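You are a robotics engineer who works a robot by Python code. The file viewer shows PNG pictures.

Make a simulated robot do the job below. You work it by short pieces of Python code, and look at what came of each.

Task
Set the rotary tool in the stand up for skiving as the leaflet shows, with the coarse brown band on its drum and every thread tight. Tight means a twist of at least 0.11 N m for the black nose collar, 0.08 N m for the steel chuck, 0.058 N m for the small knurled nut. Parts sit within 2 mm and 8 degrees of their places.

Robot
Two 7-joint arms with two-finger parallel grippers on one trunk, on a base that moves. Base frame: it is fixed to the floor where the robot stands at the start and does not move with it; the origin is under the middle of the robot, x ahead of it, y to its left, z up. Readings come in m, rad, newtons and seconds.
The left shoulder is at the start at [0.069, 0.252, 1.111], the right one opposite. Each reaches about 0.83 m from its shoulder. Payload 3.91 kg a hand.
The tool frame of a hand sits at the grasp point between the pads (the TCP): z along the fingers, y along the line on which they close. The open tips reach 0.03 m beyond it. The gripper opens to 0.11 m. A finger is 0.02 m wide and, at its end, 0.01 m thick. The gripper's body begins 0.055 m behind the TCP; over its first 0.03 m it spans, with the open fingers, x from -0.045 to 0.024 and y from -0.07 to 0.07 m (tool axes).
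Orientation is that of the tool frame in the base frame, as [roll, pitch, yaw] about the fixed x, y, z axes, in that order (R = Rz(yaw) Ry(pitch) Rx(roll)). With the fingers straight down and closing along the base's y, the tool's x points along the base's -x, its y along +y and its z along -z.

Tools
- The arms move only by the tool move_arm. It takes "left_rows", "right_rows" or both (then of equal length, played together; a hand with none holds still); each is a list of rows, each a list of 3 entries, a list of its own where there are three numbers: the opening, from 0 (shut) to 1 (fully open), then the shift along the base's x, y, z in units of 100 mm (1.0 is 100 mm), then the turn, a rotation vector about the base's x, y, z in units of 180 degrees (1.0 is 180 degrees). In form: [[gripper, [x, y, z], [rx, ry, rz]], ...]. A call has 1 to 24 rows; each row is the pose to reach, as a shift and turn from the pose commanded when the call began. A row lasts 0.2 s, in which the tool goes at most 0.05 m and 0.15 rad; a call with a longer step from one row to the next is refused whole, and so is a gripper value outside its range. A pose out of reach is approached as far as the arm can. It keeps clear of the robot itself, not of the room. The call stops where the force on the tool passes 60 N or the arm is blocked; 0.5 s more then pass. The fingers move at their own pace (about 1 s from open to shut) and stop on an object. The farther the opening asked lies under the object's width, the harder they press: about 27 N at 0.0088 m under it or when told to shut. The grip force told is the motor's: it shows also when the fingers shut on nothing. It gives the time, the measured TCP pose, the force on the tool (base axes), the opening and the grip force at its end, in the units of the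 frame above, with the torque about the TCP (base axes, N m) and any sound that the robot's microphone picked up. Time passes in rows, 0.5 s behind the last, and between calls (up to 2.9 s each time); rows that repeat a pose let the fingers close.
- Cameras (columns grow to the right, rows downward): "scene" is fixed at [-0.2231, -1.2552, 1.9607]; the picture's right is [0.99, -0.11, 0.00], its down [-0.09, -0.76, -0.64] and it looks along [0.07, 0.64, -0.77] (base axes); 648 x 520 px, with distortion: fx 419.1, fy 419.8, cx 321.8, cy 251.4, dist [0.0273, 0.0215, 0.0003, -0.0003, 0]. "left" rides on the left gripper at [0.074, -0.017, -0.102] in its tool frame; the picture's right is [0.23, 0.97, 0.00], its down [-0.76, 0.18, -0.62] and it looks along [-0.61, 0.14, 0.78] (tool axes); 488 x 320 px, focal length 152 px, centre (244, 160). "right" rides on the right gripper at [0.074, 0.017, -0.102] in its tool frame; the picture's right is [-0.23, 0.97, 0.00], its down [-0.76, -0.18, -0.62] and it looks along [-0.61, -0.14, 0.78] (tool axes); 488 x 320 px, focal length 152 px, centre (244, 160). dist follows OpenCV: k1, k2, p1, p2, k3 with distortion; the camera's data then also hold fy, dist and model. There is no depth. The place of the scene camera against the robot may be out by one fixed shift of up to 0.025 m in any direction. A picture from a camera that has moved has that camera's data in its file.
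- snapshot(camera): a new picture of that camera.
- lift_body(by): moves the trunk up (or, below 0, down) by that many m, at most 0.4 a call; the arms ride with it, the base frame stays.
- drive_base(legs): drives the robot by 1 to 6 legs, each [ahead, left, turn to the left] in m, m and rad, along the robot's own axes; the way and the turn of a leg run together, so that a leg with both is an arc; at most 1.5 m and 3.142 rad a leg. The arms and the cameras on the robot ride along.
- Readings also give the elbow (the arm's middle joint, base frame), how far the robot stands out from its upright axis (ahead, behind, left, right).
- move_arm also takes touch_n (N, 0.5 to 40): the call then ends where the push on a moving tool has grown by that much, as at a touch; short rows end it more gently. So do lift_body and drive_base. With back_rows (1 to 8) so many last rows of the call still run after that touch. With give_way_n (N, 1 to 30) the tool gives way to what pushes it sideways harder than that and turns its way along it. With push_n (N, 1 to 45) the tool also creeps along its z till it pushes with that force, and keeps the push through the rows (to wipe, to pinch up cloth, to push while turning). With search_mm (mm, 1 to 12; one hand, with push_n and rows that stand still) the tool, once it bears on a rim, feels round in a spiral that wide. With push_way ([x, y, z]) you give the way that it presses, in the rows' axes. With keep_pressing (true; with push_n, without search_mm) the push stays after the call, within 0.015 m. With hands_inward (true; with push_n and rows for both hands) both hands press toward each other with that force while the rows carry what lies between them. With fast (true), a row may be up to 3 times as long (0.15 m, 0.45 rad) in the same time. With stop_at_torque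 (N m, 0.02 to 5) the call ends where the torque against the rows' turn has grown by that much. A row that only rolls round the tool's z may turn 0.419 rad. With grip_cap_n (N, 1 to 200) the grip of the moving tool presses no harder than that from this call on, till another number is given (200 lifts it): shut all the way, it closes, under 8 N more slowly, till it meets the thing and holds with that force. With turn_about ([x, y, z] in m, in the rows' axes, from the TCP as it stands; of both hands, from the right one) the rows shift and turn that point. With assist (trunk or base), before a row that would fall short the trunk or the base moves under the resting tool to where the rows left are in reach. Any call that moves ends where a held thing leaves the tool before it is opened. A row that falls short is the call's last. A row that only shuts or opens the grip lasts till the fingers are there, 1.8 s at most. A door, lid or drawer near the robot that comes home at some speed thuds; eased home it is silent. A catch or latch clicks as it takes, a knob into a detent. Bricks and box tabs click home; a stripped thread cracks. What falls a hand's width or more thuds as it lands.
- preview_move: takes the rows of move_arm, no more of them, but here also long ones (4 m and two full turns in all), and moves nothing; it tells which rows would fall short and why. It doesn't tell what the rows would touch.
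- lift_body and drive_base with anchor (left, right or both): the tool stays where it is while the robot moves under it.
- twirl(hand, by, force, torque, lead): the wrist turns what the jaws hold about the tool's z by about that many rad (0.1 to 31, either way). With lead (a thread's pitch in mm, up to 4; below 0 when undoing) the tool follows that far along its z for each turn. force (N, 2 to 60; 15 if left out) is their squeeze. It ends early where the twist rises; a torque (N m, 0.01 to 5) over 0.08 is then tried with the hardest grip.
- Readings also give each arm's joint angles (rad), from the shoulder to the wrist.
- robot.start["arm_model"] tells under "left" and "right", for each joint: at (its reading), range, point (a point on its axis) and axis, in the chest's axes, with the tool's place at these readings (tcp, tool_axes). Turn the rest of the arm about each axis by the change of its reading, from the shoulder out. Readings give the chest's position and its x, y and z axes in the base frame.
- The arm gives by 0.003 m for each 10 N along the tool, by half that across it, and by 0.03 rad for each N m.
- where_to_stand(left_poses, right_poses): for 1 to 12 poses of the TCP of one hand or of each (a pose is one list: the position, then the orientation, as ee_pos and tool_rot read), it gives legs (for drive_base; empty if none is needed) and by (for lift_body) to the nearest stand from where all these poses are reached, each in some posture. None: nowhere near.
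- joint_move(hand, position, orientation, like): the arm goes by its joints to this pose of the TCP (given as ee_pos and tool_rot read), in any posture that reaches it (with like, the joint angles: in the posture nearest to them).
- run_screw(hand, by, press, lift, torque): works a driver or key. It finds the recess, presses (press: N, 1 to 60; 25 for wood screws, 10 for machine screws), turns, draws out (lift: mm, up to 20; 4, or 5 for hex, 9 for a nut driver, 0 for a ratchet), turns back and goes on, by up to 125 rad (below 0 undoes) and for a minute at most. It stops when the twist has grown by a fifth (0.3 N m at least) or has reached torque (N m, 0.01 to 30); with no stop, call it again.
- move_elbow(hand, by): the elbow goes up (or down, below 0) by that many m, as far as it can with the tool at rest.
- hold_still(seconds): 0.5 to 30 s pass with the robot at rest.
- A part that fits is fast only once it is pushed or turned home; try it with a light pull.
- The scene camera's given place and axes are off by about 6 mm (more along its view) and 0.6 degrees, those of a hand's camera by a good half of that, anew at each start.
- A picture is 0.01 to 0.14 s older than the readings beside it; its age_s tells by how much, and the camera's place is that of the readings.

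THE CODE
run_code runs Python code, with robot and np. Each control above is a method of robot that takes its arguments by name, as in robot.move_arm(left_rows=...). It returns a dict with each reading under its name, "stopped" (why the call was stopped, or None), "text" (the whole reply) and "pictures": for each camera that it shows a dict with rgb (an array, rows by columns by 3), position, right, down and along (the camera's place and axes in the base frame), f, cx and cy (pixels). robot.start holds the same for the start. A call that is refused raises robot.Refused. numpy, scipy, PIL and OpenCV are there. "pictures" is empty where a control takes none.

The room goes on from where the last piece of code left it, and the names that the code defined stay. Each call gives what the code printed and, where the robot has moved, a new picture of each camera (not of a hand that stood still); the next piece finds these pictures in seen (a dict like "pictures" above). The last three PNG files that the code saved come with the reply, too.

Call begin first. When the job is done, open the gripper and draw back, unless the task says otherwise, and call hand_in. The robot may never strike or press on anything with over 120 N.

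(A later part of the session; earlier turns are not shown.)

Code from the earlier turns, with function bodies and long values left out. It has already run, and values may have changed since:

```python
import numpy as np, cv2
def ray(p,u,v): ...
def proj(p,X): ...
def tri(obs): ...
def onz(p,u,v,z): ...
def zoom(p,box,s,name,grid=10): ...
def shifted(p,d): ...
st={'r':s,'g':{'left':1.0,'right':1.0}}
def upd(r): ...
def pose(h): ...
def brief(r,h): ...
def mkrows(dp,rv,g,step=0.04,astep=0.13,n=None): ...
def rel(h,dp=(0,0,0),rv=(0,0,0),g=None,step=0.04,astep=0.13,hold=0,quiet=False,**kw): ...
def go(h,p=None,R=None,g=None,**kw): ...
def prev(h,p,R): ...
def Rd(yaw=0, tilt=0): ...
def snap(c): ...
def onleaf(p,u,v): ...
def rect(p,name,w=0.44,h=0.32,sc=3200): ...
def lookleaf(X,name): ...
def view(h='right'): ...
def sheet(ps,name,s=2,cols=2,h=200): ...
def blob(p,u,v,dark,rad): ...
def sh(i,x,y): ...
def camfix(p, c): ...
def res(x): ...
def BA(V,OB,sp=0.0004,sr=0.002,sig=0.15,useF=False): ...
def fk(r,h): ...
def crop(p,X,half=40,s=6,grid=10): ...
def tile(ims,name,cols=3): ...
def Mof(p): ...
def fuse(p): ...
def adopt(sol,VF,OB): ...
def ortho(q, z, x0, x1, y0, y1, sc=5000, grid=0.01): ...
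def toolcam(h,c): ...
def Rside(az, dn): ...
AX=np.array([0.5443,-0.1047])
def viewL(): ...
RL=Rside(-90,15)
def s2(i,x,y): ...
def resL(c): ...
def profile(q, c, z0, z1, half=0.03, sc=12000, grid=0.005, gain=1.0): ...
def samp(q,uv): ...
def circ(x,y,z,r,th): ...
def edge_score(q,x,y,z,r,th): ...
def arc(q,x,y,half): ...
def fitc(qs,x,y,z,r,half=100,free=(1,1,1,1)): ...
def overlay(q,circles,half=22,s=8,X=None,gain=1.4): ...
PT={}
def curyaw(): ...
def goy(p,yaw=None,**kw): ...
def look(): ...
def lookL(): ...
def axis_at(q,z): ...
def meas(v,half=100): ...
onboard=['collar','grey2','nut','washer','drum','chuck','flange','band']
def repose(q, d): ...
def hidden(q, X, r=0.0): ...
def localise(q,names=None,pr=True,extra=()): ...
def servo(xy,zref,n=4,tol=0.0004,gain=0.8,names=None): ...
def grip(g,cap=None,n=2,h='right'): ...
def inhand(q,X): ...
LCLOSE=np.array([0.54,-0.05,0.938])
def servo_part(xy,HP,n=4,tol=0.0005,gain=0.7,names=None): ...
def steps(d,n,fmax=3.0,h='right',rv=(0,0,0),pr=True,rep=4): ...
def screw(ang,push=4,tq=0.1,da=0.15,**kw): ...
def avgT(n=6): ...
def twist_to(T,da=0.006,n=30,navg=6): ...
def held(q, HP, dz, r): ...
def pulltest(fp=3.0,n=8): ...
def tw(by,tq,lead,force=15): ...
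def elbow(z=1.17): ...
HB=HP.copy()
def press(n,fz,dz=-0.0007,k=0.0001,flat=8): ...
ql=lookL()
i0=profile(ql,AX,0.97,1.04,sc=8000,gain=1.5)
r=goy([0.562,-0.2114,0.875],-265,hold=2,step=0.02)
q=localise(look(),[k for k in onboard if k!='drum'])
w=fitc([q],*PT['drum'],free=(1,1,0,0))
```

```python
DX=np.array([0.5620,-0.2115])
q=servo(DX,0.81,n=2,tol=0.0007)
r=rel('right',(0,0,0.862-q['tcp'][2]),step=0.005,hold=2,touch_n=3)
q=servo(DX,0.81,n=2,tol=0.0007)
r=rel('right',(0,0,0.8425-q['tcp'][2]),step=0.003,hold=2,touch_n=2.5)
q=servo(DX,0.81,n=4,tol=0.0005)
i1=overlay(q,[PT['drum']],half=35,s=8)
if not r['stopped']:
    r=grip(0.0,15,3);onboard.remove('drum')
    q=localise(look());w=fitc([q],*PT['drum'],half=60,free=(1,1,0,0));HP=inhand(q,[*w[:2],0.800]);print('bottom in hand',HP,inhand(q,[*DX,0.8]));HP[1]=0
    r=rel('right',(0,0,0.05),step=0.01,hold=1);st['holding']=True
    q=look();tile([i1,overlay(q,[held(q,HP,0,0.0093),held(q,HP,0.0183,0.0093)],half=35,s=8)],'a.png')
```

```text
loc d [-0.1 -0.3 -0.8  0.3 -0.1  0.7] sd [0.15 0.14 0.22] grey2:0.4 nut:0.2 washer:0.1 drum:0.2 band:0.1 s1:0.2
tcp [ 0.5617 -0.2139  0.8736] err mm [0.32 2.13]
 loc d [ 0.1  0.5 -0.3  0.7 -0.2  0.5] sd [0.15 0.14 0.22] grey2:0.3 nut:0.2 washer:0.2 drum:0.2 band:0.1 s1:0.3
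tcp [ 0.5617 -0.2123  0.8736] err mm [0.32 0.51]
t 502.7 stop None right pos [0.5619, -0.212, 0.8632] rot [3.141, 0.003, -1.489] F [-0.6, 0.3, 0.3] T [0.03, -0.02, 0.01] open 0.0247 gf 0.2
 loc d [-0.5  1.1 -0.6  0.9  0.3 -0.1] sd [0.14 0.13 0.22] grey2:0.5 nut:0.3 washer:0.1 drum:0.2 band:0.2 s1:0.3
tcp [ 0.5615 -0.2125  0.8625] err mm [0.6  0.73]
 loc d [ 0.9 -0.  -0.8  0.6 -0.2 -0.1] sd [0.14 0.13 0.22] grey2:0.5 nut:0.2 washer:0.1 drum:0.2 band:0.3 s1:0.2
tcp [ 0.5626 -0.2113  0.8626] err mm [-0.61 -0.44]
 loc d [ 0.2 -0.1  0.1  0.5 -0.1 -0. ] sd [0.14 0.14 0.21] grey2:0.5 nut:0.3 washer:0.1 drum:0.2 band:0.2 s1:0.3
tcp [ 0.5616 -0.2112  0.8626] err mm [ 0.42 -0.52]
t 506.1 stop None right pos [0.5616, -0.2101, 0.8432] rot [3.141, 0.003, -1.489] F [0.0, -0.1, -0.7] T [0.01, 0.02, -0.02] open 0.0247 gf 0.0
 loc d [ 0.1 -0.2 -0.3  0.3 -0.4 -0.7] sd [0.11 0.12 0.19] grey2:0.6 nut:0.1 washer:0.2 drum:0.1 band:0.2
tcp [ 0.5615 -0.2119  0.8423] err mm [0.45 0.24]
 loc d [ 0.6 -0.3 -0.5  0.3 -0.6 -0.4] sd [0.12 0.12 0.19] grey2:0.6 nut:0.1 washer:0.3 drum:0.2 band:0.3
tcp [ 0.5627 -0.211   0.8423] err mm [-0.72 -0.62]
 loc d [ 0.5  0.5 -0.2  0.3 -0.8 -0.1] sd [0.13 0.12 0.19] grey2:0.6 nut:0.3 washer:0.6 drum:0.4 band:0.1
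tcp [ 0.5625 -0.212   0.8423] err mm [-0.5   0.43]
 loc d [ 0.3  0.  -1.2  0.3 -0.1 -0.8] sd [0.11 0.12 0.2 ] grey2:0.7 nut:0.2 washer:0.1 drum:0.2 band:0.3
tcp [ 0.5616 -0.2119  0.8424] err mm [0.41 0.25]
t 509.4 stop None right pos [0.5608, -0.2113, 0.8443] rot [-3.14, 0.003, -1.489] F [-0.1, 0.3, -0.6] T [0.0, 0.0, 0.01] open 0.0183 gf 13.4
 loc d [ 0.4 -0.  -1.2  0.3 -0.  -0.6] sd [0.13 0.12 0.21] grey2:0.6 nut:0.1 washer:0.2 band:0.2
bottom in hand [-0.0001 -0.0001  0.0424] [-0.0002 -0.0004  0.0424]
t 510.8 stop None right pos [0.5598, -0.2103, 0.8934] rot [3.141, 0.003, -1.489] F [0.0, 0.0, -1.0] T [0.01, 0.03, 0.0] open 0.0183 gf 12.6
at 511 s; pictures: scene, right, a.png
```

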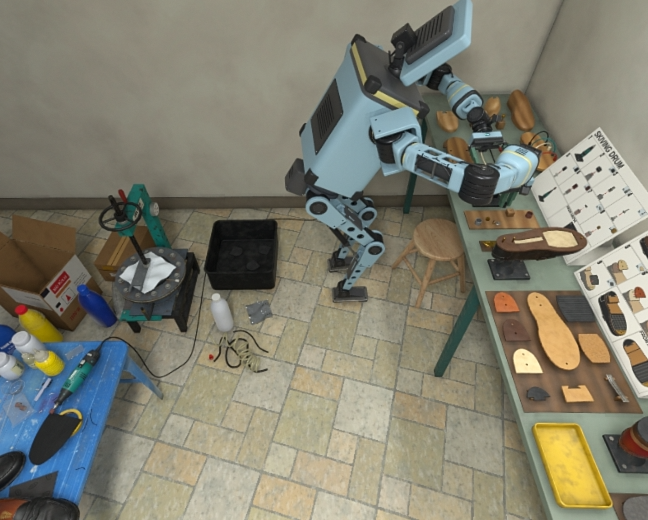

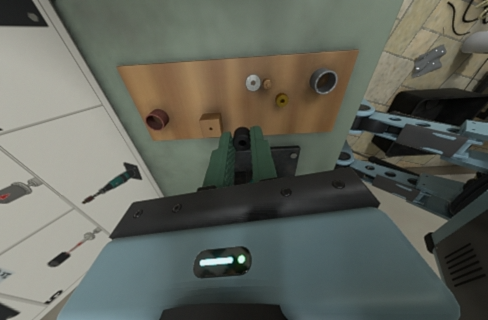

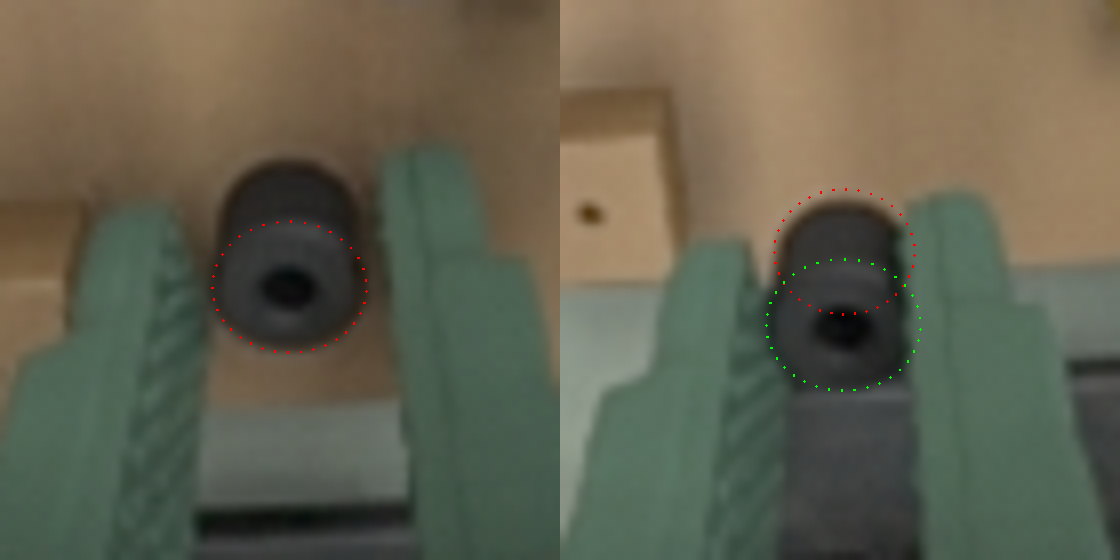

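```python
goy([0.56,-0.21,1.105],quiet=True)
LC3=LCLOSE+[0,0,0.035]
go('left',LC3,RL,quiet=True,step=0.02,hold=1)
r=goy([*AX,1.10],step=0.025,hold=1);print(r['right_joint angles'],r['right_elbow'])
r=goy([*AX,1.077],step=0.008,hold=2)
q=servo_part(AX,HP,n=3)
ql=lookL();profile(ql,AX,0.99,1.06,sc=12000,gain=1.5).save('a.png')
```

```text
t 514.7 stop None right pos [0.5452, -0.1058, 1.0993] rot [3.14, -0.003, -1.481] F [-0.2, -0.1, 0.2] T [0.0, 0.02, 0.03] open 0.0183 gf 13.0
[-0.45, 2.37, 1.332, 1.737, -1.122, 1.691, 2.423] [0.3417, -0.3327, 1.2404]
t 515.8 stop None right pos [0.543, -0.1046, 1.0788] rot [3.141, -0.001, -1.488] F [0.7, 0.6, -0.1] T [0.0, -0.01, 0.0] open 0.0183 gf 12.9
 loc d [-0.5 -0.4  0.2 -0.7  0.7 -1.2] sd [0.37 0.36 0.47] band:0.4 s1:0.1 s2:0.1 s5:0.1 s6:0.1
tcp [ 0.5428 -0.1062  1.0778] tilt [-0.001 -0.001] err mm [1.57 1.45]
 loc d [-0.2  0.4  0.5  0.5  0.2 -0.8] sd [0.37 0.36 0.48] band:0.3 s1:0.1 s2:0.1 s5:0.1 s6:0.1
tcp [ 0.5451 -0.1055  1.0774] tilt [-0.001 -0.001] err mm [-0.71  0.75]
 loc d [-0.5  0.6  0.2  1.   1.  -0.4] sd [0.36 0.35 0.43] nut:0.1 band:0.1 s1:0.1 s2:0.2 s5:0.1 s6:0.2
tcp [ 0.544  -0.1055  1.078 ] tilt [-0.001 -0.001] err mm [0.36 0.76]
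 loc d [-0.6  0.6  0.2  1.   1.  -0.5] sd [0.36 0.35 0.43] nut:0.1 band:0.2 s1:0.1 s2:0.2 s5:0.1 s6:0.1
tcp [ 0.544  -0.1055  1.0779] tilt [-0.001 -0.001] err mm [0.31 0.77]
at 518 s; pictures: scene, right, left, a.png
```

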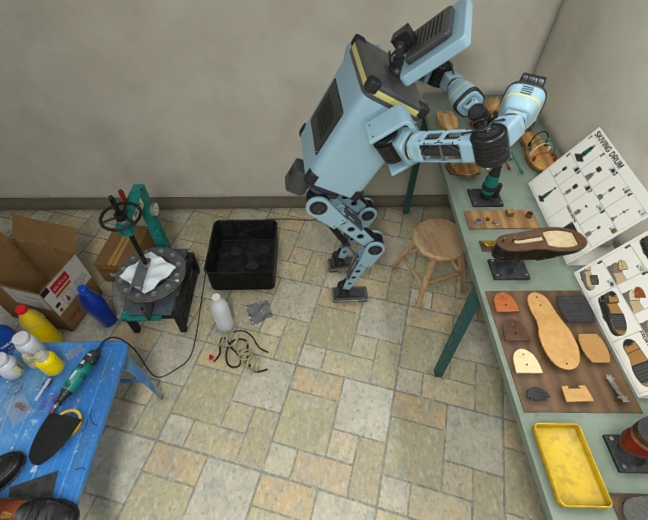

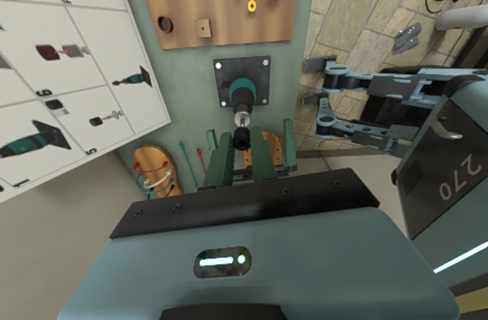

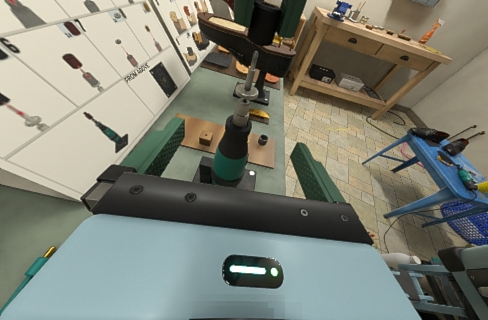

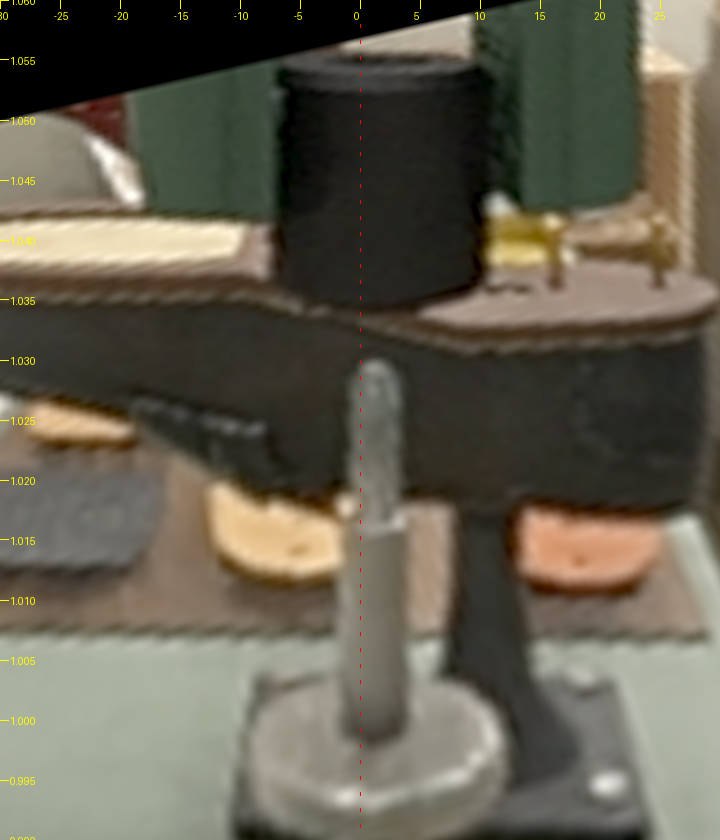

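```python
rel('right',(0.0003,0.0005,-0.004),hold=2,quiet=True)
q=servo_part(AX,HP,n=2,tol=0.0006)
f=press(40,4,dz=-0.0012)
q=localise(look());print(q['tcp'],q['tcp']+q['R'].apply(HP))
ql=lookL();profile(ql,AX,0.98,1.05,sc=12000,gain=1.5).save('a.png')
```

```text
loc d [ 0.2  0.2  0.5  0.3 -0.5 -0.9] sd [0.37 0.36 0.47] band:0.3 s1:0.2 s2:0.0 s5:0.1 s6:0.1
tcp [ 0.5446 -0.1055  1.0733] tilt [-0.    -0.001] err mm [-0.33  0.75]
 loc d [-0.1 -0.2  0.5 -0.5 -0.1 -0.7] sd [0.36 0.36 0.48] band:0.4 s1:0.0 s2:0.1 s5:0.1 s6:0.2
tcp [ 0.5438 -0.104   1.0728] tilt [ 0.    -0.002] err mm [ 0.45 -0.71]
 loc d [-0.1 -0.3  0.5 -0.5 -0.1 -0.8] sd [0.36 0.36 0.48] band:0.4 s1:0.0 s2:0.1 s5:0.1 s6:0.2
tcp [ 0.5438 -0.104   1.0729] tilt [ 0.    -0.002] err mm [ 0.47 -0.69]
0 [0.5436, -0.1023, 1.0726] [-0.15 -0.33  0.09] [0.02, 0.01, -0.02] 0.0183  
0 [0.5442, -0.1054, 1.0718] [0.19 0.05 0.01] [0.03, 0.01, 0.01] 0.0183  
0 [0.5452, -0.1048, 1.069] [-0.04 -0.01 -0.28] [0.0, 0.06, 0.0] 0.0183  
0 [0.544, -0.1034, 1.0687] [-0.09  0.06 -0.19] [-0.02, -0.02, 0.01] 0.0183  
0 [0.5452, -0.103, 1.0665] [ 0.15  0.27 -0.19] [-0.02, 0.0, -0.02] 0.0183  
0 [0.5452, -0.103, 1.0666] [-0.23 -0.18 -0.07] [-0.01, 0.03, -0.01] 0.0183  
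0 [0.5446, -0.1029, 1.0649] [-0.07  0.57  0.  ] [-0.02, 0.0, 0.0] 0.0183  
0 [0.5439, -0.1029, 1.0641] [-0.23 -0.37 -0.09] [-0.01, -0.02, 0.03] 0.0183  
0 [0.5442, -0.1043, 1.0637] [ 0.41 -0.47  0.02] [0.01, -0.01, -0.02] 0.0183  
0 [0.5435, -0.1035, 1.0605] [-0.1   0.03 -0.01] [0.0, -0.03, 0.04] 0.0183  
0 [0.544, -0.1046, 1.0596] [-0.16  0.3  -0.41] [0.0, -0.01, 0.02] 0.0183  
0 [0.5435, -0.1042, 1.0588] [ 0.   -0.28 -0.02] [-0.02, 0.0, 0.01] 0.0183  
0 [0.5438, -0.1032, 1.0578] [0.33 0.16 0.05] [0.02, 0.0, 0.01] 0.0183  
0 [0.5438, -0.104, 1.056] [ 0.13 -0.08  0.49] [0.02, -0.03, -0.02] 0.0183  
0 [0.5442, -0.1037, 1.0557] [-1.12 -1.64  4.09] [-0.1, 0.08, -0.01] 0.0183  
 loc d [-0.2  0.6  0.5  0.9  0.1 -1. ] sd [0.35 0.34 0.45] band:0.3 s1:0.2 s2:0.2 s5:0.1 s6:0.1
[ 0.5444 -0.1044  1.0567] [ 0.5444 -0.1044  1.0143]
at 534 s; pictures: scene, right, a.png
```

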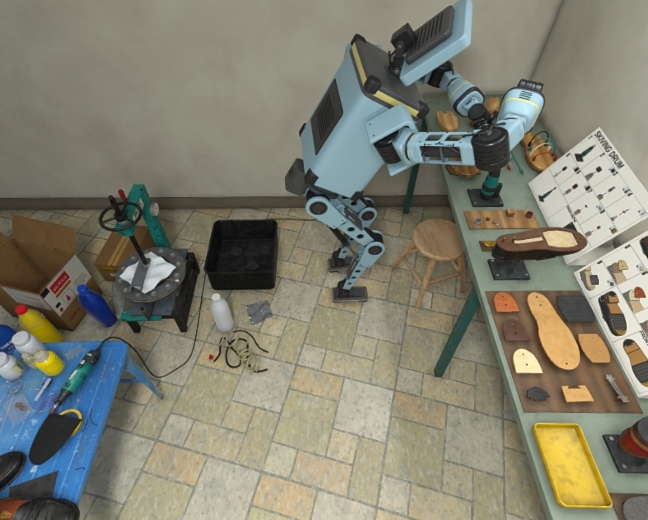

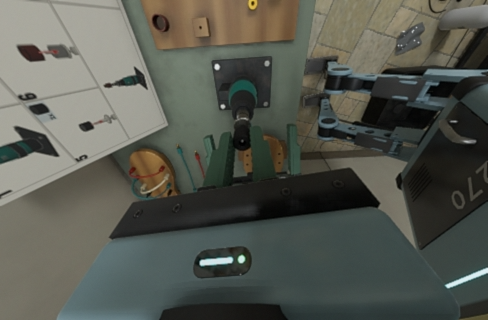

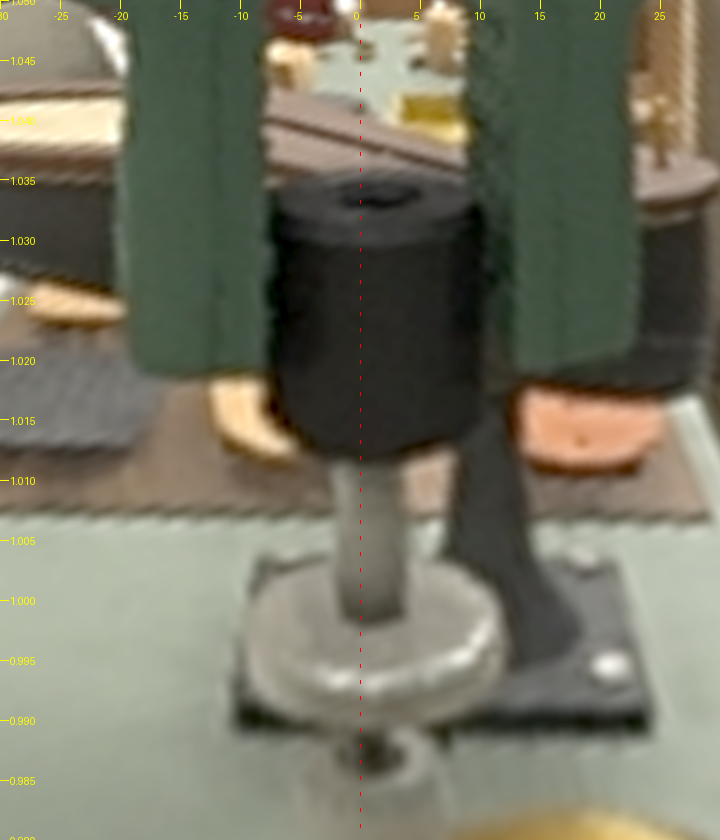

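```python
o=steps((-0.0003,-0.0004,0),1,99)
f=press(36,9,dz=-0.0007,k=0.00015)
q=localise(look());print(q['tcp'],q['tcp']+q['R'].apply(HP))
ql=lookL();profile(ql,AX,0.98,1.05,sc=12000,gain=1.5).save('a.png')
```

```text
0 [0.545, -0.1048, 1.0548] [-0.3  -0.89  0.6 ] [-0.03, 0.03, 0.0] 0.0183  
0 [0.5441, -0.103, 1.054] [-0.05 -0.31  0.2 ] [-0.03, 0.0, 0.01] 0.0183  
0 [0.5441, -0.103, 1.054] [-0.18 -0.18 -0.18] [-0.01, -0.03, -0.01] 0.0183  
0 [0.5443, -0.1046, 1.0522] [-0.1   0.29  0.09] [0.0, -0.03, 0.04] 0.0183  
0 [0.5441, -0.105, 1.0517] [-0.26  0.2   0.34] [0.02, 0.02, -0.02] 0.0183  
0 [0.5441, -0.105, 1.0517] [ 0.16  0.11 -0.13] [-0.03, 0.01, 0.01] 0.0183  
0 [0.5445, -0.1038, 1.0511] [ 0.36 -0.15  0.08] [-0.03, -0.01, 0.02] 0.0183  
0 [0.5449, -0.1034, 1.05] [-0.15  0.4   0.43] [-0.05, 0.0, -0.01] 0.0183  
0 [0.5449, -0.1034, 1.05] [-0.24 -0.27 -0.25] [-0.01, 0.0, 0.0] 0.0183  
0 [0.5449, -0.1034, 1.05] [-0.1  -0.08 -0.37] [0.0, -0.01, 0.0] 0.0183  
0 [0.5454, -0.105, 1.0494] [-0.09 -0.08 -0.27] [-0.01, 0.0, -0.04] 0.0183  
0 [0.5441, -0.1044, 1.0491] [-0.1  -0.19 -0.08] [0.02, 0.02, 0.0] 0.0183  
0 [0.5451, -0.1042, 1.0462] [-0.03  0.4  -0.07] [0.0, 0.01, -0.02] 0.0183  
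0 [0.5451, -0.1042, 1.0462] [0.18 0.39 0.06] [-0.01, -0.01, 0.01] 0.0183  
0 [0.5448, -0.1027, 1.0452] [ 0.34 -0.09  0.23] [0.04, -0.04, 0.0] 0.0183  
0 [0.5448, -0.1027, 1.0452] [-0.18 -0.19 -0.59] [0.02, 0.02, 0.02] 0.0183  
0 [0.5449, -0.1049, 1.0464] [ 0.1  -0.08 -0.09] [-0.03, 0.01, 0.0] 0.0183  
0 [0.5441, -0.1028, 1.0438] [-0.07 -0.01 -0.13] [-0.01, -0.02, 0.0] 0.0183  
0 [0.5447, -0.1045, 1.0431] [ 0.12 -0.09  0.08] [0.03, 0.01, 0.02] 0.0183  
0 [0.5447, -0.1045, 1.0432] [-0.15  0.11 -0.17] [-0.01, 0.01, 0.03] 0.0183  
0 [0.5448, -0.1043, 1.0413] [-0.05 -0.1  -0.35] [0.0, 0.02, 0.01] 0.0183  
0 [0.5438, -0.1042, 1.0417] [ 0.16  0.45 -0.19] [-0.02, -0.05, 0.0] 0.0183  
0 [0.5438, -0.1042, 1.0417] [0.54 0.26 1.18] [0.04, -0.03, 0.01] 0.0183  
0 [0.5433, -0.1041, 1.0417] [ 1.42 -0.35  2.62] [0.06, -0.04, -0.02] 0.0183  
0 [0.5434, -0.1041, 1.0417] [ 0.75 -0.49  2.94] [0.0, -0.03, 0.0] 0.0183  
0 [0.5433, -0.1041, 1.0415] [ 0.61 -0.92  6.42] [0.0, 0.01, 0.01] 0.0183  
0 [0.5433, -0.1041, 1.0415] [ 0.35 -1.21  6.53] [0.02, 0.01, -0.01] 0.0183  
0 [0.5444, -0.1044, 1.0402] [-1.67 -0.84  8.07] [0.02, 0.07, -0.05] 0.0183  
0 [0.5442, -0.1043, 1.0397] [ 0.42 -0.99  7.55] [-0.06, -0.02, 0.01] 0.0183  
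0 [0.5443, -0.105, 1.0396] [ 0.57 -1.    8.19] [-0.02, -0.01, -0.01] 0.0183  
0 [0.5443, -0.1049, 1.0392] [ 0.34 -1.54  8.45] [-0.03, 0.02, -0.02] 0.0183  
0 [0.5445, -0.1027, 1.0389] [0.89 0.77 8.25] [0.01, 0.0, -0.02] 0.0183  
0 [0.5437, -0.1044, 1.0371] [1.05 0.89 8.91] [0.05, -0.01, -0.02] 0.0183  
0 [0.5445, -0.1041, 1.0349] [-0.87  0.9   8.74] [0.02, 0.04, -0.03] 0.0183  
0 [0.5444, -0.104, 1.0347] [ 0.21 -0.52  8.53] [-0.03, -0.01, -0.03] 0.0183  
0 [0.5436, -0.1031, 1.0344] [-1.31 -0.76  9.33] [0.0, 0.03, 0.01] 0.0183  
 loc d [-0.2  0.1  0.4  0.2  0.1 -1.2] sd [0.33 0.32 0.43] band:0.3 s1:0.1 s2:0.1 s5:0.2 s6:0.2
[ 0.5438 -0.1048  1.0347] [ 0.5438 -0.1047  0.9923]
at 566 s; pictures: scene, right, a.png
```

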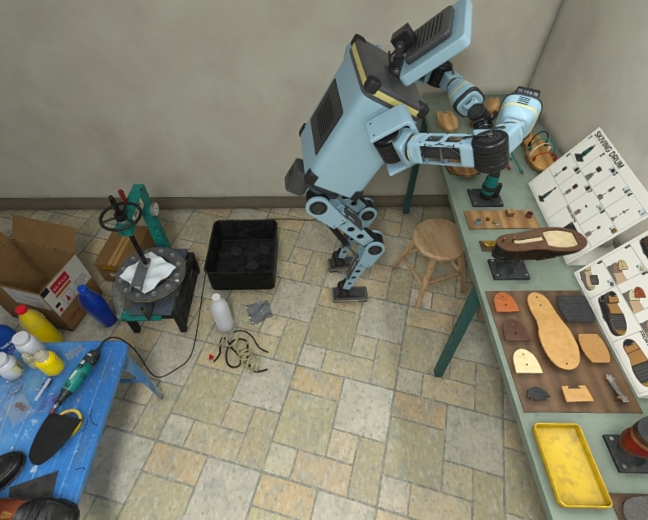

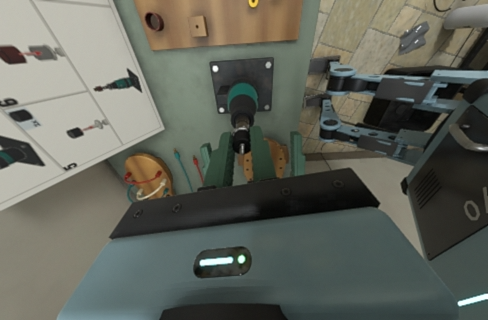

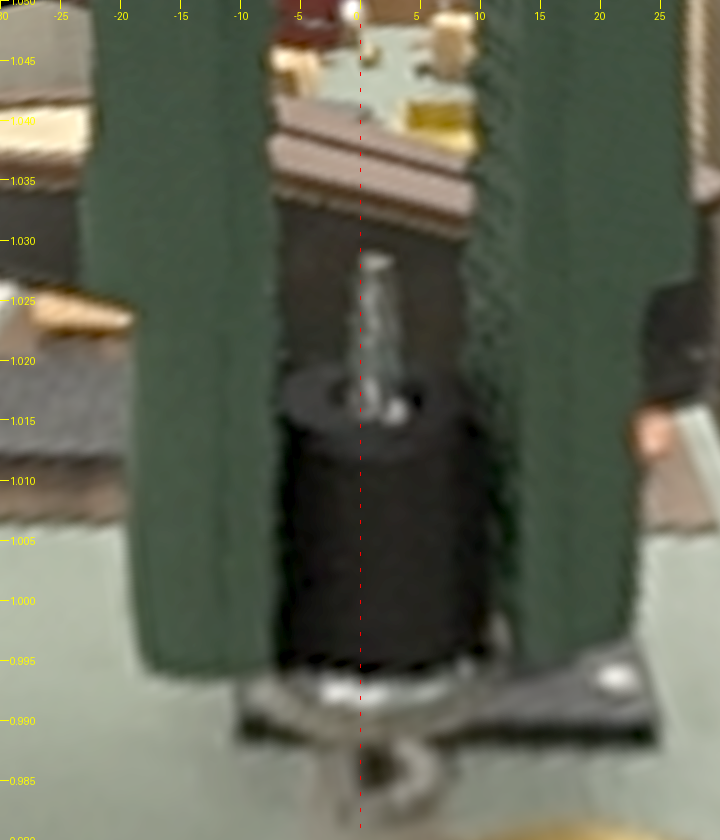

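```python
o=steps((0,0,0.001),2,99)
grip(0.030/0.11,None,3);st['holding']=False
rel('right',(0,0,0.06),step=0.012,quiet=True)
goy([0.62,-0.23,1.09],-265,quiet=True)
ql=lookL();i0=profile(ql,AX,0.97,1.04,sc=8000,gain=1.5)
goy([*PT['band'][:2],0.95],-265,quiet=True)
r=goy([*PT['band'][:2],0.875],-265,hold=2,step=0.02);print(r['right_joint angles'],r['right_elbow'])
q=localise(look(),[k for k in onboard if k!='band']);w=fitc([q],*PT['band'],free=(1,1,0,0));print(w,PT['band'])
tile([i0,overlay(q,[w],half=35,s=8)],'a.png')
```

```text
0 [0.5434, -0.1031, 1.0343] [ 0.51 -0.91  6.83] [-0.02, 0.01, 0.02] 0.0183  
1 [0.5436, -0.1033, 1.0343] [-0.92  1.34  4.41] [0.06, 0.02, 0.03] 0.0183  
t 569.3 stop None right pos [0.5435, -0.1032, 1.0344] rot [-3.141, -0.003, -1.489] F [-0.4, 1.7, -0.6] T [0.05, -0.03, -0.02] open 0.0301 gf 0.0
t 574.6 stop None right pos [0.668, -0.2208, 0.8762] rot [3.14, -0.001, -1.491] F [-0.1, 0.4, 0.8] T [-0.03, -0.06, -0.01] open 0.0301 gf 0.0
[-0.873, 2.389, 1.143, 1.272, -1.349, 1.325, 1.953] [0.3845, -0.3294, 1.1362]
 loc d [-0.2  0.1 -0.3  0.7 -0.8  1.3] sd [0.3  0.26 0.35] grey2:0.2 nut:0.7 washer:0.2 s2:0.5
[ 0.6679 -0.2241  0.8186  0.0097] [ 0.6676 -0.2244  0.8186  0.0097]
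at 575 s; pictures: scene, right, a.png
```

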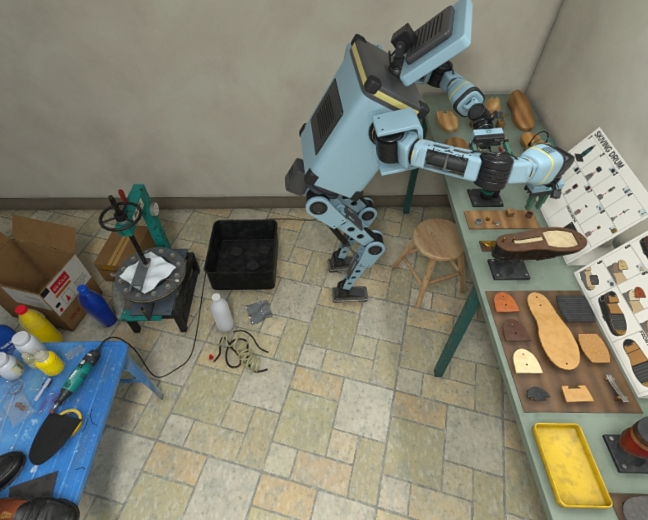

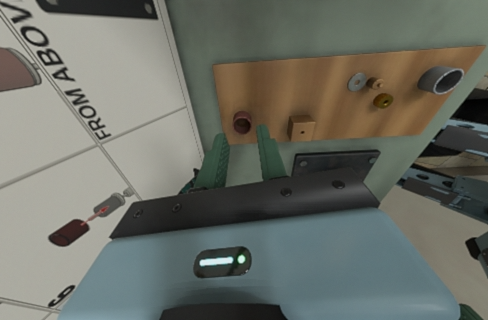

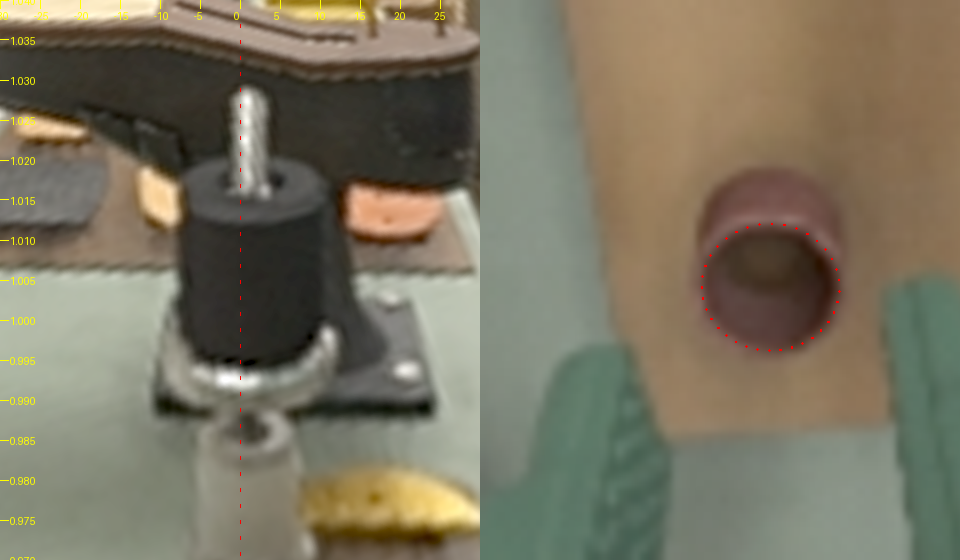

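```python
BX=np.array([0.6677,-0.2243])
q=servo(BX,0.81,n=2,tol=0.0007)
r=rel('right',(0,0,0.8425-q['tcp'][2]),step=0.004,hold=2,touch_n=2.5)
q=servo(BX,0.81,n=4,tol=0.0005)
i1=overlay(q,[PT['band']],half=35,s=8)
if not r['stopped']:
    r=grip(0.0,14,3)
    q=localise(look());w=fitc([q],*PT['band'],half=60,free=(1,1,0,0));HP=inhand(q,[*w[:2],0.800]);print('bottom in hand',HP,inhand(q,[*BX,0.8]));HP[1]=0
    onboard.remove('band')
    r=rel('right',(0,0,0.05),step=0.01,hold=1);st['holding']=True
    q=look();tile([i1,overlay(q,[held(q,HP,0,0.0108),held(q,HP,0.0186,0.0097)],half=35,s=8)],'a.png')
```

```text
loc d [-0.4  0.  -0.5  0.7 -0.7  0.8] sd [0.2  0.21 0.29] grey2:0.2 nut:0.6 washer:0.5 band:0.1 s2:0.5
tcp [ 0.6676 -0.2225  0.8753] err mm [ 0.14 -1.78]
 loc d [-0.6  0.3 -1.   0.8 -0.9  0.1] sd [0.23 0.22 0.31] grey2:0.2 nut:0.5 washer:0.3 band:0.4 s2:0.4
tcp [ 0.6684 -0.2246  0.8754] err mm [-0.67  0.1 ]
t 577.7 stop None right pos [0.6685, -0.2233, 0.8452] rot [3.14, 0.001, -1.488] F [-0.5, 0.5, -0.3] T [0.01, -0.02, -0.01] open 0.0301 gf 0.1
 loc d [-0.2  0.4 -0.5  0.3  0.1 -0.4] sd [0.32 0.24 0.38] nut:0.1 washer:0.6 band:1.0
tcp [ 0.6691 -0.2246  0.8444] err mm [-1.35  0.27]
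 loc d [-0.1  0.5 -0.4  0.3  0.4 -1. ] sd [0.26 0.24 0.35] nut:0.1 washer:0.7 band:0.8
tcp [ 0.668  -0.2247  0.8444] err mm [-0.3   0.39]
t 579.6 stop None right pos [0.6672, -0.2243, 0.8452] rot [-3.141, -0.001, -1.492] F [0.9, 0.7, -0.9] T [0.05, 0.02, 0.0] open 0.0216 gf 12.7
 loc d [0.3 0.5 0.1 0.3 0.1 0.1] sd [0.4  0.29 0.43] nut:0.2 washer:0.5
bottom in hand [-0.0016 -0.0004  0.045 ] [-0.0004  0.0007  0.045 ]
t 581.3 stop None right pos [0.667, -0.2254, 0.8942] rot [3.141, -0.001, -1.492] F [0.0, -0.4, -0.3] T [0.0, -0.01, 0.03] open 0.0216 gf 12.5
at 581 s; pictures: scene, right, a.png
```

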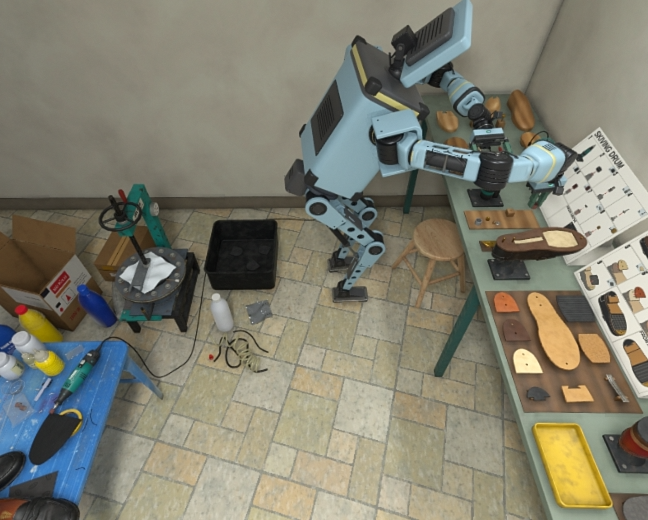

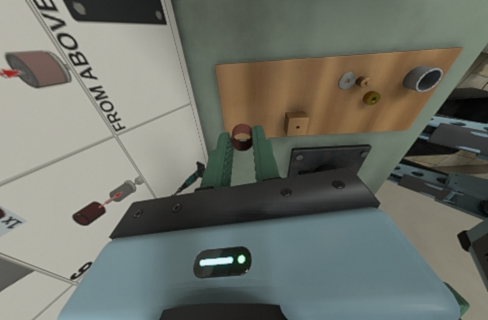

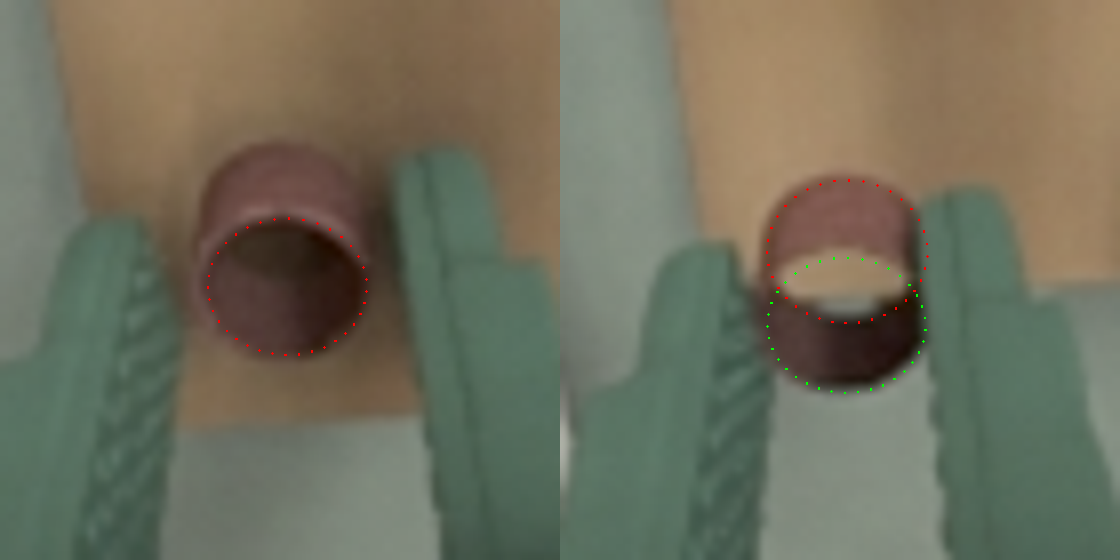

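```python
HP[0]=-0.0004
goy([0.60,-0.22,1.105],quiet=True)
r=goy([*AX,1.10],step=0.025,hold=1);print(r['right_joint angles'],r['right_elbow'])
r=goy([*AX,1.078],step=0.008,hold=2)
q=servo_part(AX,HP,n=2,tol=0.0006)
ql=lookL();i1=profile(ql,AX,0.99,1.06,sc=10000,gain=1.5)
r=goy([*AX,1.078],-175,hold=2)
q=servo_part(AX,HP,n=2,tol=0.0006)
ql=lookL();i2=profile(ql,AX,0.99,1.06,sc=10000,gain=1.5)
tile([i1,i2],'a.png')
```

```text
t 584.6 stop None right pos [0.545, -0.1044, 1.1] rot [-3.139, 0.002, -1.483] F [0.0, 0.7, 0.6] T [0.02, 0.01, 0.0] open 0.0216 gf 13.0
[-0.389, 2.379, 1.276, 1.737, -1.087, 1.665, 2.409] [0.3436, -0.3338, 1.2455]
t 585.6 stop None right pos [0.5433, -0.1053, 1.0781] rot [3.135, 0.002, -1.481] F [-0.2, -0.4, 0.2] T [0.0, 0.06, 0.0] open 0.0216 gf 13.0
 loc d [ 0.2  0.4  0.1  0.6 -0.3 -0.4] sd [0.37 0.37 0.54] s1:0.1 s2:0.1 s5:0.1 s6:0.0
tcp [ 0.5428 -0.1053  1.0775] tilt [-0.007  0.003] err mm [1.87 0.07]
 loc d [-0.6 -0.4 -0.1 -0.6  1.1 -0.1] sd [0.37 0.37 0.54] s1:0.0 s2:0.1 s5:0.0 s6:0.1
tcp [ 0.5448 -0.1053  1.0781] tilt [-0.008  0.001] err mm [-0.15  0.11]
t 589.4 stop None right pos [0.5441, -0.1055, 1.0783] rot [-3.138, 0.002, 0.087] F [0.0, 0.2, 1.0] T [0.05, 0.0, -0.01] open 0.0216 gf 13.3
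 loc d [-1.1  0.2  0.2  0.4  2.  -1.1] sd [0.36 0.34 0.4 ] grey2:0.4 nut:0.2 washer:0.2 s1:0.0 s2:0.1 s5:0.0 s6:0.1 s4:0.3 bhole:0.1
tcp [ 0.5434 -0.1066  1.0777] tilt [-0.005  0.003] err mm [1.52 1.8 ]
 loc d [-0.4 -0.3 -0.2  0.2  1.   0.2] sd [0.36 0.34 0.41] grey2:0.3 nut:0.2 washer:0.2 s1:0.0 s2:0.0 s5:0.1 s6:0.1 s4:0.3 bhole:0.3
tcp [ 0.545  -0.1052  1.0772] tilt [-0.004  0.003] err mm [-0.1   0.34]
at 590 s; pictures: scene, right, a.png
```

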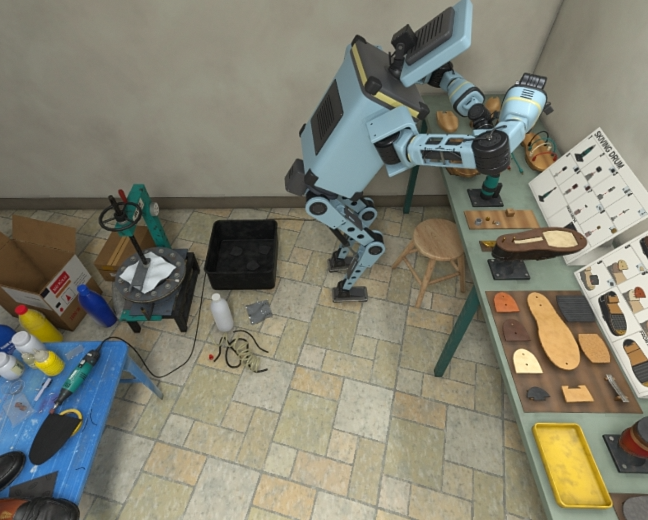

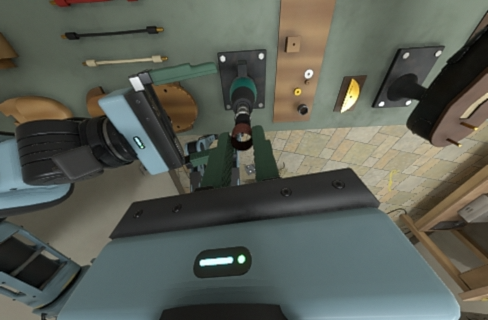

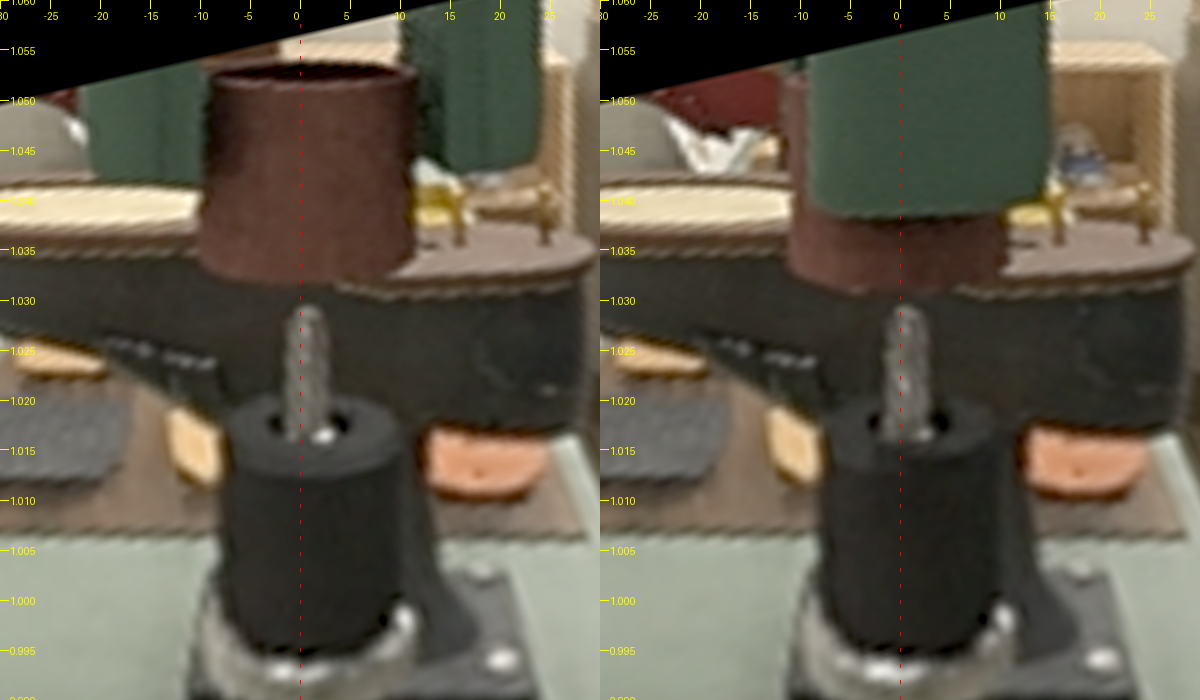

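```python
HP[0]=0.0006
rel('right',(-0.001,0.0003,-0.011),hold=2,step=0.004,touch_n=3)
q=servo_part(AX,HP,n=3,tol=0.0005)
ql=lookL();i1=profile(ql,AX,0.98,1.05,sc=10000,gain=1.5)
f=press(30,3.5,dz=-0.001,k=0.00015)
q=localise(look());print(q['tcp'],q['tcp']+q['R'].apply(HP))
ql=lookL();i2=profile(ql,AX,0.98,1.05,sc=10000,gain=1.5)
tile([i1,i2],'a.png')
```

```text
t 591.3 stop None right pos [0.5442, -0.1017, 1.0668] rot [-3.138, 0.002, 0.085] F [0.7, 0.3, -0.6] T [0.01, -0.01, -0.01] open 0.0216 gf 12.2
 loc d [-0.9 -0.4 -0.1 -0.1  1.6 -1.2] sd [0.35 0.33 0.4 ] grey2:0.4 nut:0.3 washer:0.2 s1:0.0 s2:0.0 s5:0.1 s6:0.0 s4:0.3 bhole:0.1
tcp [ 0.5437 -0.1039  1.0663] tilt [-0.005  0.003] err mm [ 0.27 -0.97]
 loc d [-0.7 -0.2 -0.3  0.5  1.3 -0.5] sd [0.35 0.33 0.4 ] grey2:0.3 nut:0.2 washer:0.2 s1:0.0 s2:0.0 s5:0.1 s6:0.1 s4:0.3 bhole:0.1
tcp [ 0.5432 -0.1048  1.0663] tilt [-0.004  0.003] err mm [ 0.63 -0.05]
 loc d [-0.4  0.3  0.3  0.5  0.9 -0.7] sd [0.35 0.33 0.4 ] grey2:0.5 nut:0.1 washer:0.2 s1:0.1 s2:0.1 s5:0.2 s6:0.1 s4:0.3 bhole:0.2
tcp [ 0.5441 -0.1053  1.0664] tilt [-0.004  0.004] err mm [-0.25  0.43]
0 [0.5441, -0.1047, 1.0659] [0.22 0.14 0.24] [0.0, 0.01, -0.02] 0.0216  
0 [0.5445, -0.104, 1.0653] [ 0.2  -0.2  -0.09] [-0.02, 0.0, -0.02] 0.0216  
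0 [0.5447, -0.1038, 1.0644] [0.39 0.08 0.16] [0.01, 0.03, -0.01] 0.0216  
0 [0.5437, -0.1041, 1.0623] [-0.09 -0.04 -0.08] [-0.01, 0.0, 0.02] 0.0216  
0 [0.5441, -0.1038, 1.061] [ 0.03 -0.15 -0.36] [0.0, 0.01, 0.01] 0.0216  
0 [0.5442, -0.1042, 1.0597] [-0.43 -0.24 -0.08] [-0.02, 0.01, 0.02] 0.0216  
0 [0.5442, -0.1042, 1.0598] [ 0.4   0.07 -0.22] [0.01, 0.0, -0.01] 0.0216  
0 [0.5445, -0.1045, 1.0596] [0.08 0.17 0.06] [-0.03, 0.01, -0.01] 0.0216  
0 [0.5445, -0.1049, 1.0587] [0.11 0.41 0.33] [-0.01, 0.0, -0.02] 0.0216  
0 [0.5449, -0.1041, 1.0562] [ 0.14 -0.13 -0.19] [-0.01, 0.0, 0.01] 0.0216  
0 [0.5442, -0.1049, 1.056] [-0.19  0.52  0.07] [0.0, 0.0, -0.02] 0.0216  
0 [0.5442, -0.1049, 1.056] [ 0.05 -0.32 -0.25] [0.01, 0.01, 0.04] 0.0216  
0 [0.5453, -0.1044, 1.055] [-1.44  1.63  0.3 ] [0.09, 0.08, -0.01] 0.0216  
0 [0.5456, -0.1051, 1.0531] [-0.25  0.66  0.62] [0.06, 0.0, -0.02] 0.0216  
0 [0.5445, -0.1041, 1.0512] [-0.15  0.48  0.08] [0.04, 0.03, 0.0] 0.0216  
0 [0.5454, -0.1042, 1.0514] [-0.37 -0.14 -0.09] [0.0, -0.03, -0.01] 0.0216  
0 [0.5452, -0.1034, 1.0507] [-0.14  0.    0.08] [0.0, -0.02, -0.04] 0.0216  
0 [0.545, -0.1045, 1.0492] [0.32 0.53 0.24] [0.02, -0.02, 0.01] 0.0216  
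0 [0.5431, -0.1035, 1.0473] [-0.04  0.44 -0.11] [-0.01, -0.05, 0.01] 0.0216  
0 [0.5438, -0.1037, 1.047] [-0.05  0.26  0.08] [0.01, 0.02, -0.01] 0.0216  
0 [0.5441, -0.1035, 1.0464] [ 0.07  0.13 -0.13] [-0.04, -0.01, 0.01] 0.0216  
0 [0.5443, -0.105, 1.0454] [-0.11 -0.31  0.13] [0.0, 0.06, -0.01] 0.0216  
0 [0.545, -0.1038, 1.0441] [-0.15 -0.12 -0.35] [-0.05, -0.01, 0.0] 0.0216  
0 [0.5442, -0.1042, 1.042] [ 0.11 -0.14  0.32] [0.02, -0.04, 0.0] 0.0216  
0 [0.5442, -0.1042, 1.0419] [ 0.04 -0.37  2.33] [0.01, -0.03, -0.03] 0.0216  
0 [0.5441, -0.1041, 1.0418] [ 0.09 -0.71  4.41] [0.01, 0.01, 0.01] 0.0216  
 loc d [-0.4 -0.2 -0.  -0.   0.8 -1.3] sd [0.33 0.31 0.39] grey2:0.2 nut:0.2 washer:0.2 s1:0.0 s2:0.0 s6:0.0 s4:0.2 bhole:0.1
[ 0.5438 -0.1054  1.042 ] [ 0.5443 -0.1052  0.997 ]
at 616 s; pictures: scene, right, a.png
```

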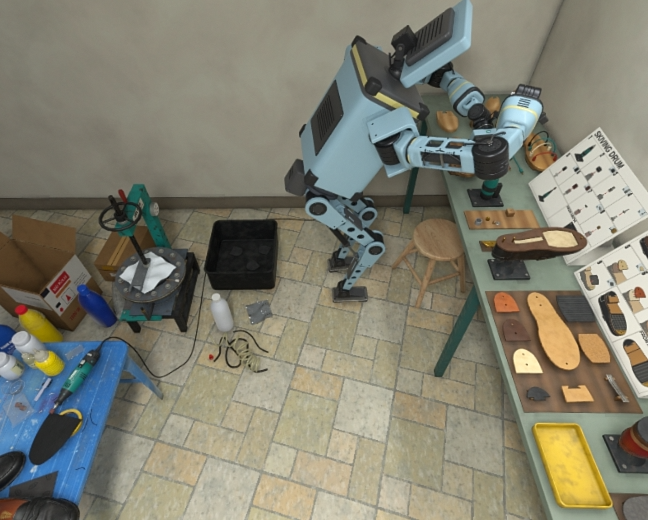

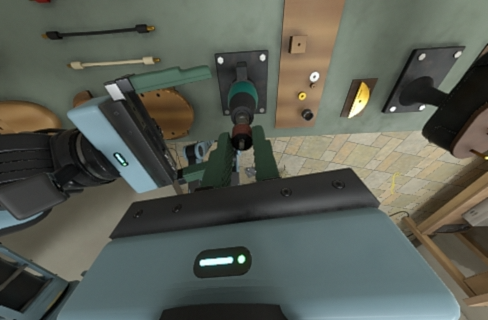

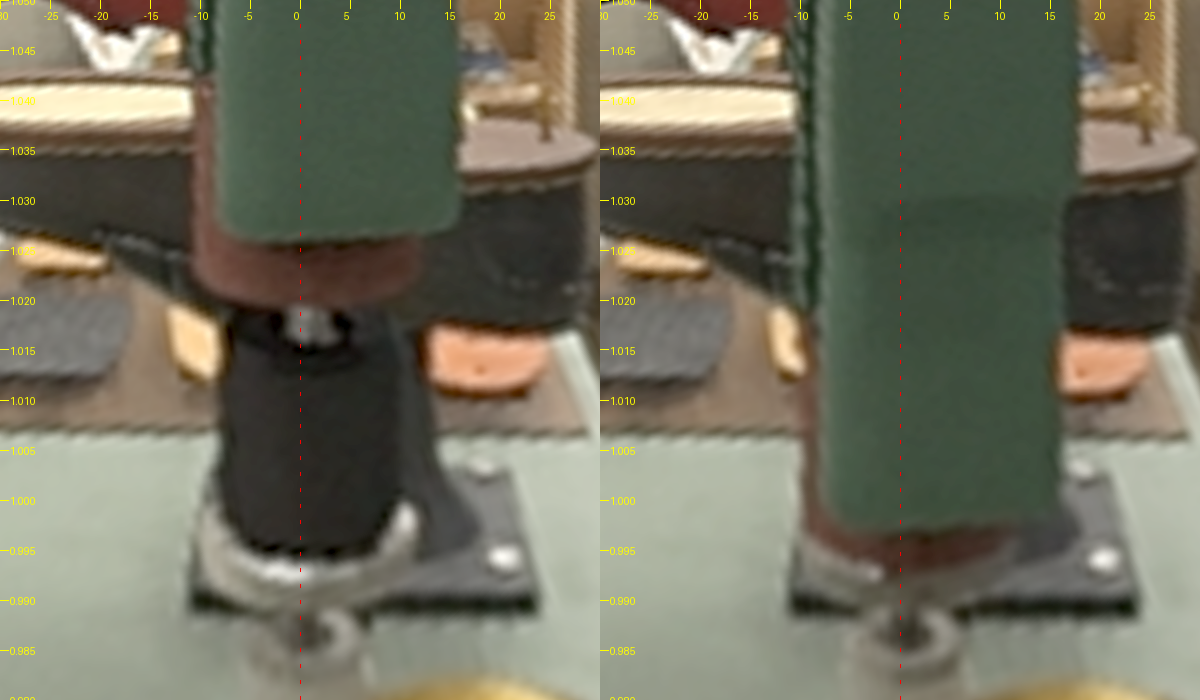

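```python
o=steps((0,0,0.001),1,99)
grip(0.031/0.11,None,3);st['holding']=False
rel('right',(0,0,0.055),step=0.012,quiet=True)
goy([0.55,-0.25,1.09],-186,quiet=True)
ql=lookL();i0=profile(ql,AX,0.97,1.04,sc=8000,gain=1.5)
goy([*PT['washer'][:2],0.95],-186,g=0.027/0.11,quiet=True)
r=goy([*PT['washer'][:2],0.865],-186,hold=2,step=0.02);print(r['right_joint angles'],r['right_elbow'])
q=localise(look(),[k for k in onboard if k!='washer']);w=fitc([q],*PT['washer'],free=(1,1,0,0));print(w,PT['washer'])
tile([i0,overlay(q,[w],half=35,s=8)],'a.png')
```

```text
0 [0.5441, -0.1041, 1.0418] [ 0.19 -0.18  2.17] [-0.01, -0.01, -0.01] 0.0216  
t 618.0 stop None right pos [0.544, -0.1052, 1.0419] rot [-3.138, 0.001, 0.085] F [0.3, 0.1, 0.2] T [-0.04, -0.03, 0.02] open 0.0306 gf 0.2
t 623.6 stop None right pos [0.5443, -0.2468, 0.8661] rot [3.137, -0.001, -0.103] F [-0.1, 0.7, -0.8] T [0.03, 0.02, -0.01] open 0.0263 gf 0.0
[-0.757, 2.014, 1.101, 1.843, -1.513, 1.337, 0.785] [0.2933, -0.4108, 1.1254]
 loc d [ 0.4 -0.2 -0.4  0.2 -0.2 -1.1] sd [0.16 0.25 0.18] s2:0.1 s4:0.1 bhole:0.8
[ 0.5417 -0.2478  0.8027  0.0086] [ 0.5426 -0.2477  0.8027  0.0086]
at 624 s; pictures: scene, right, a.png
```

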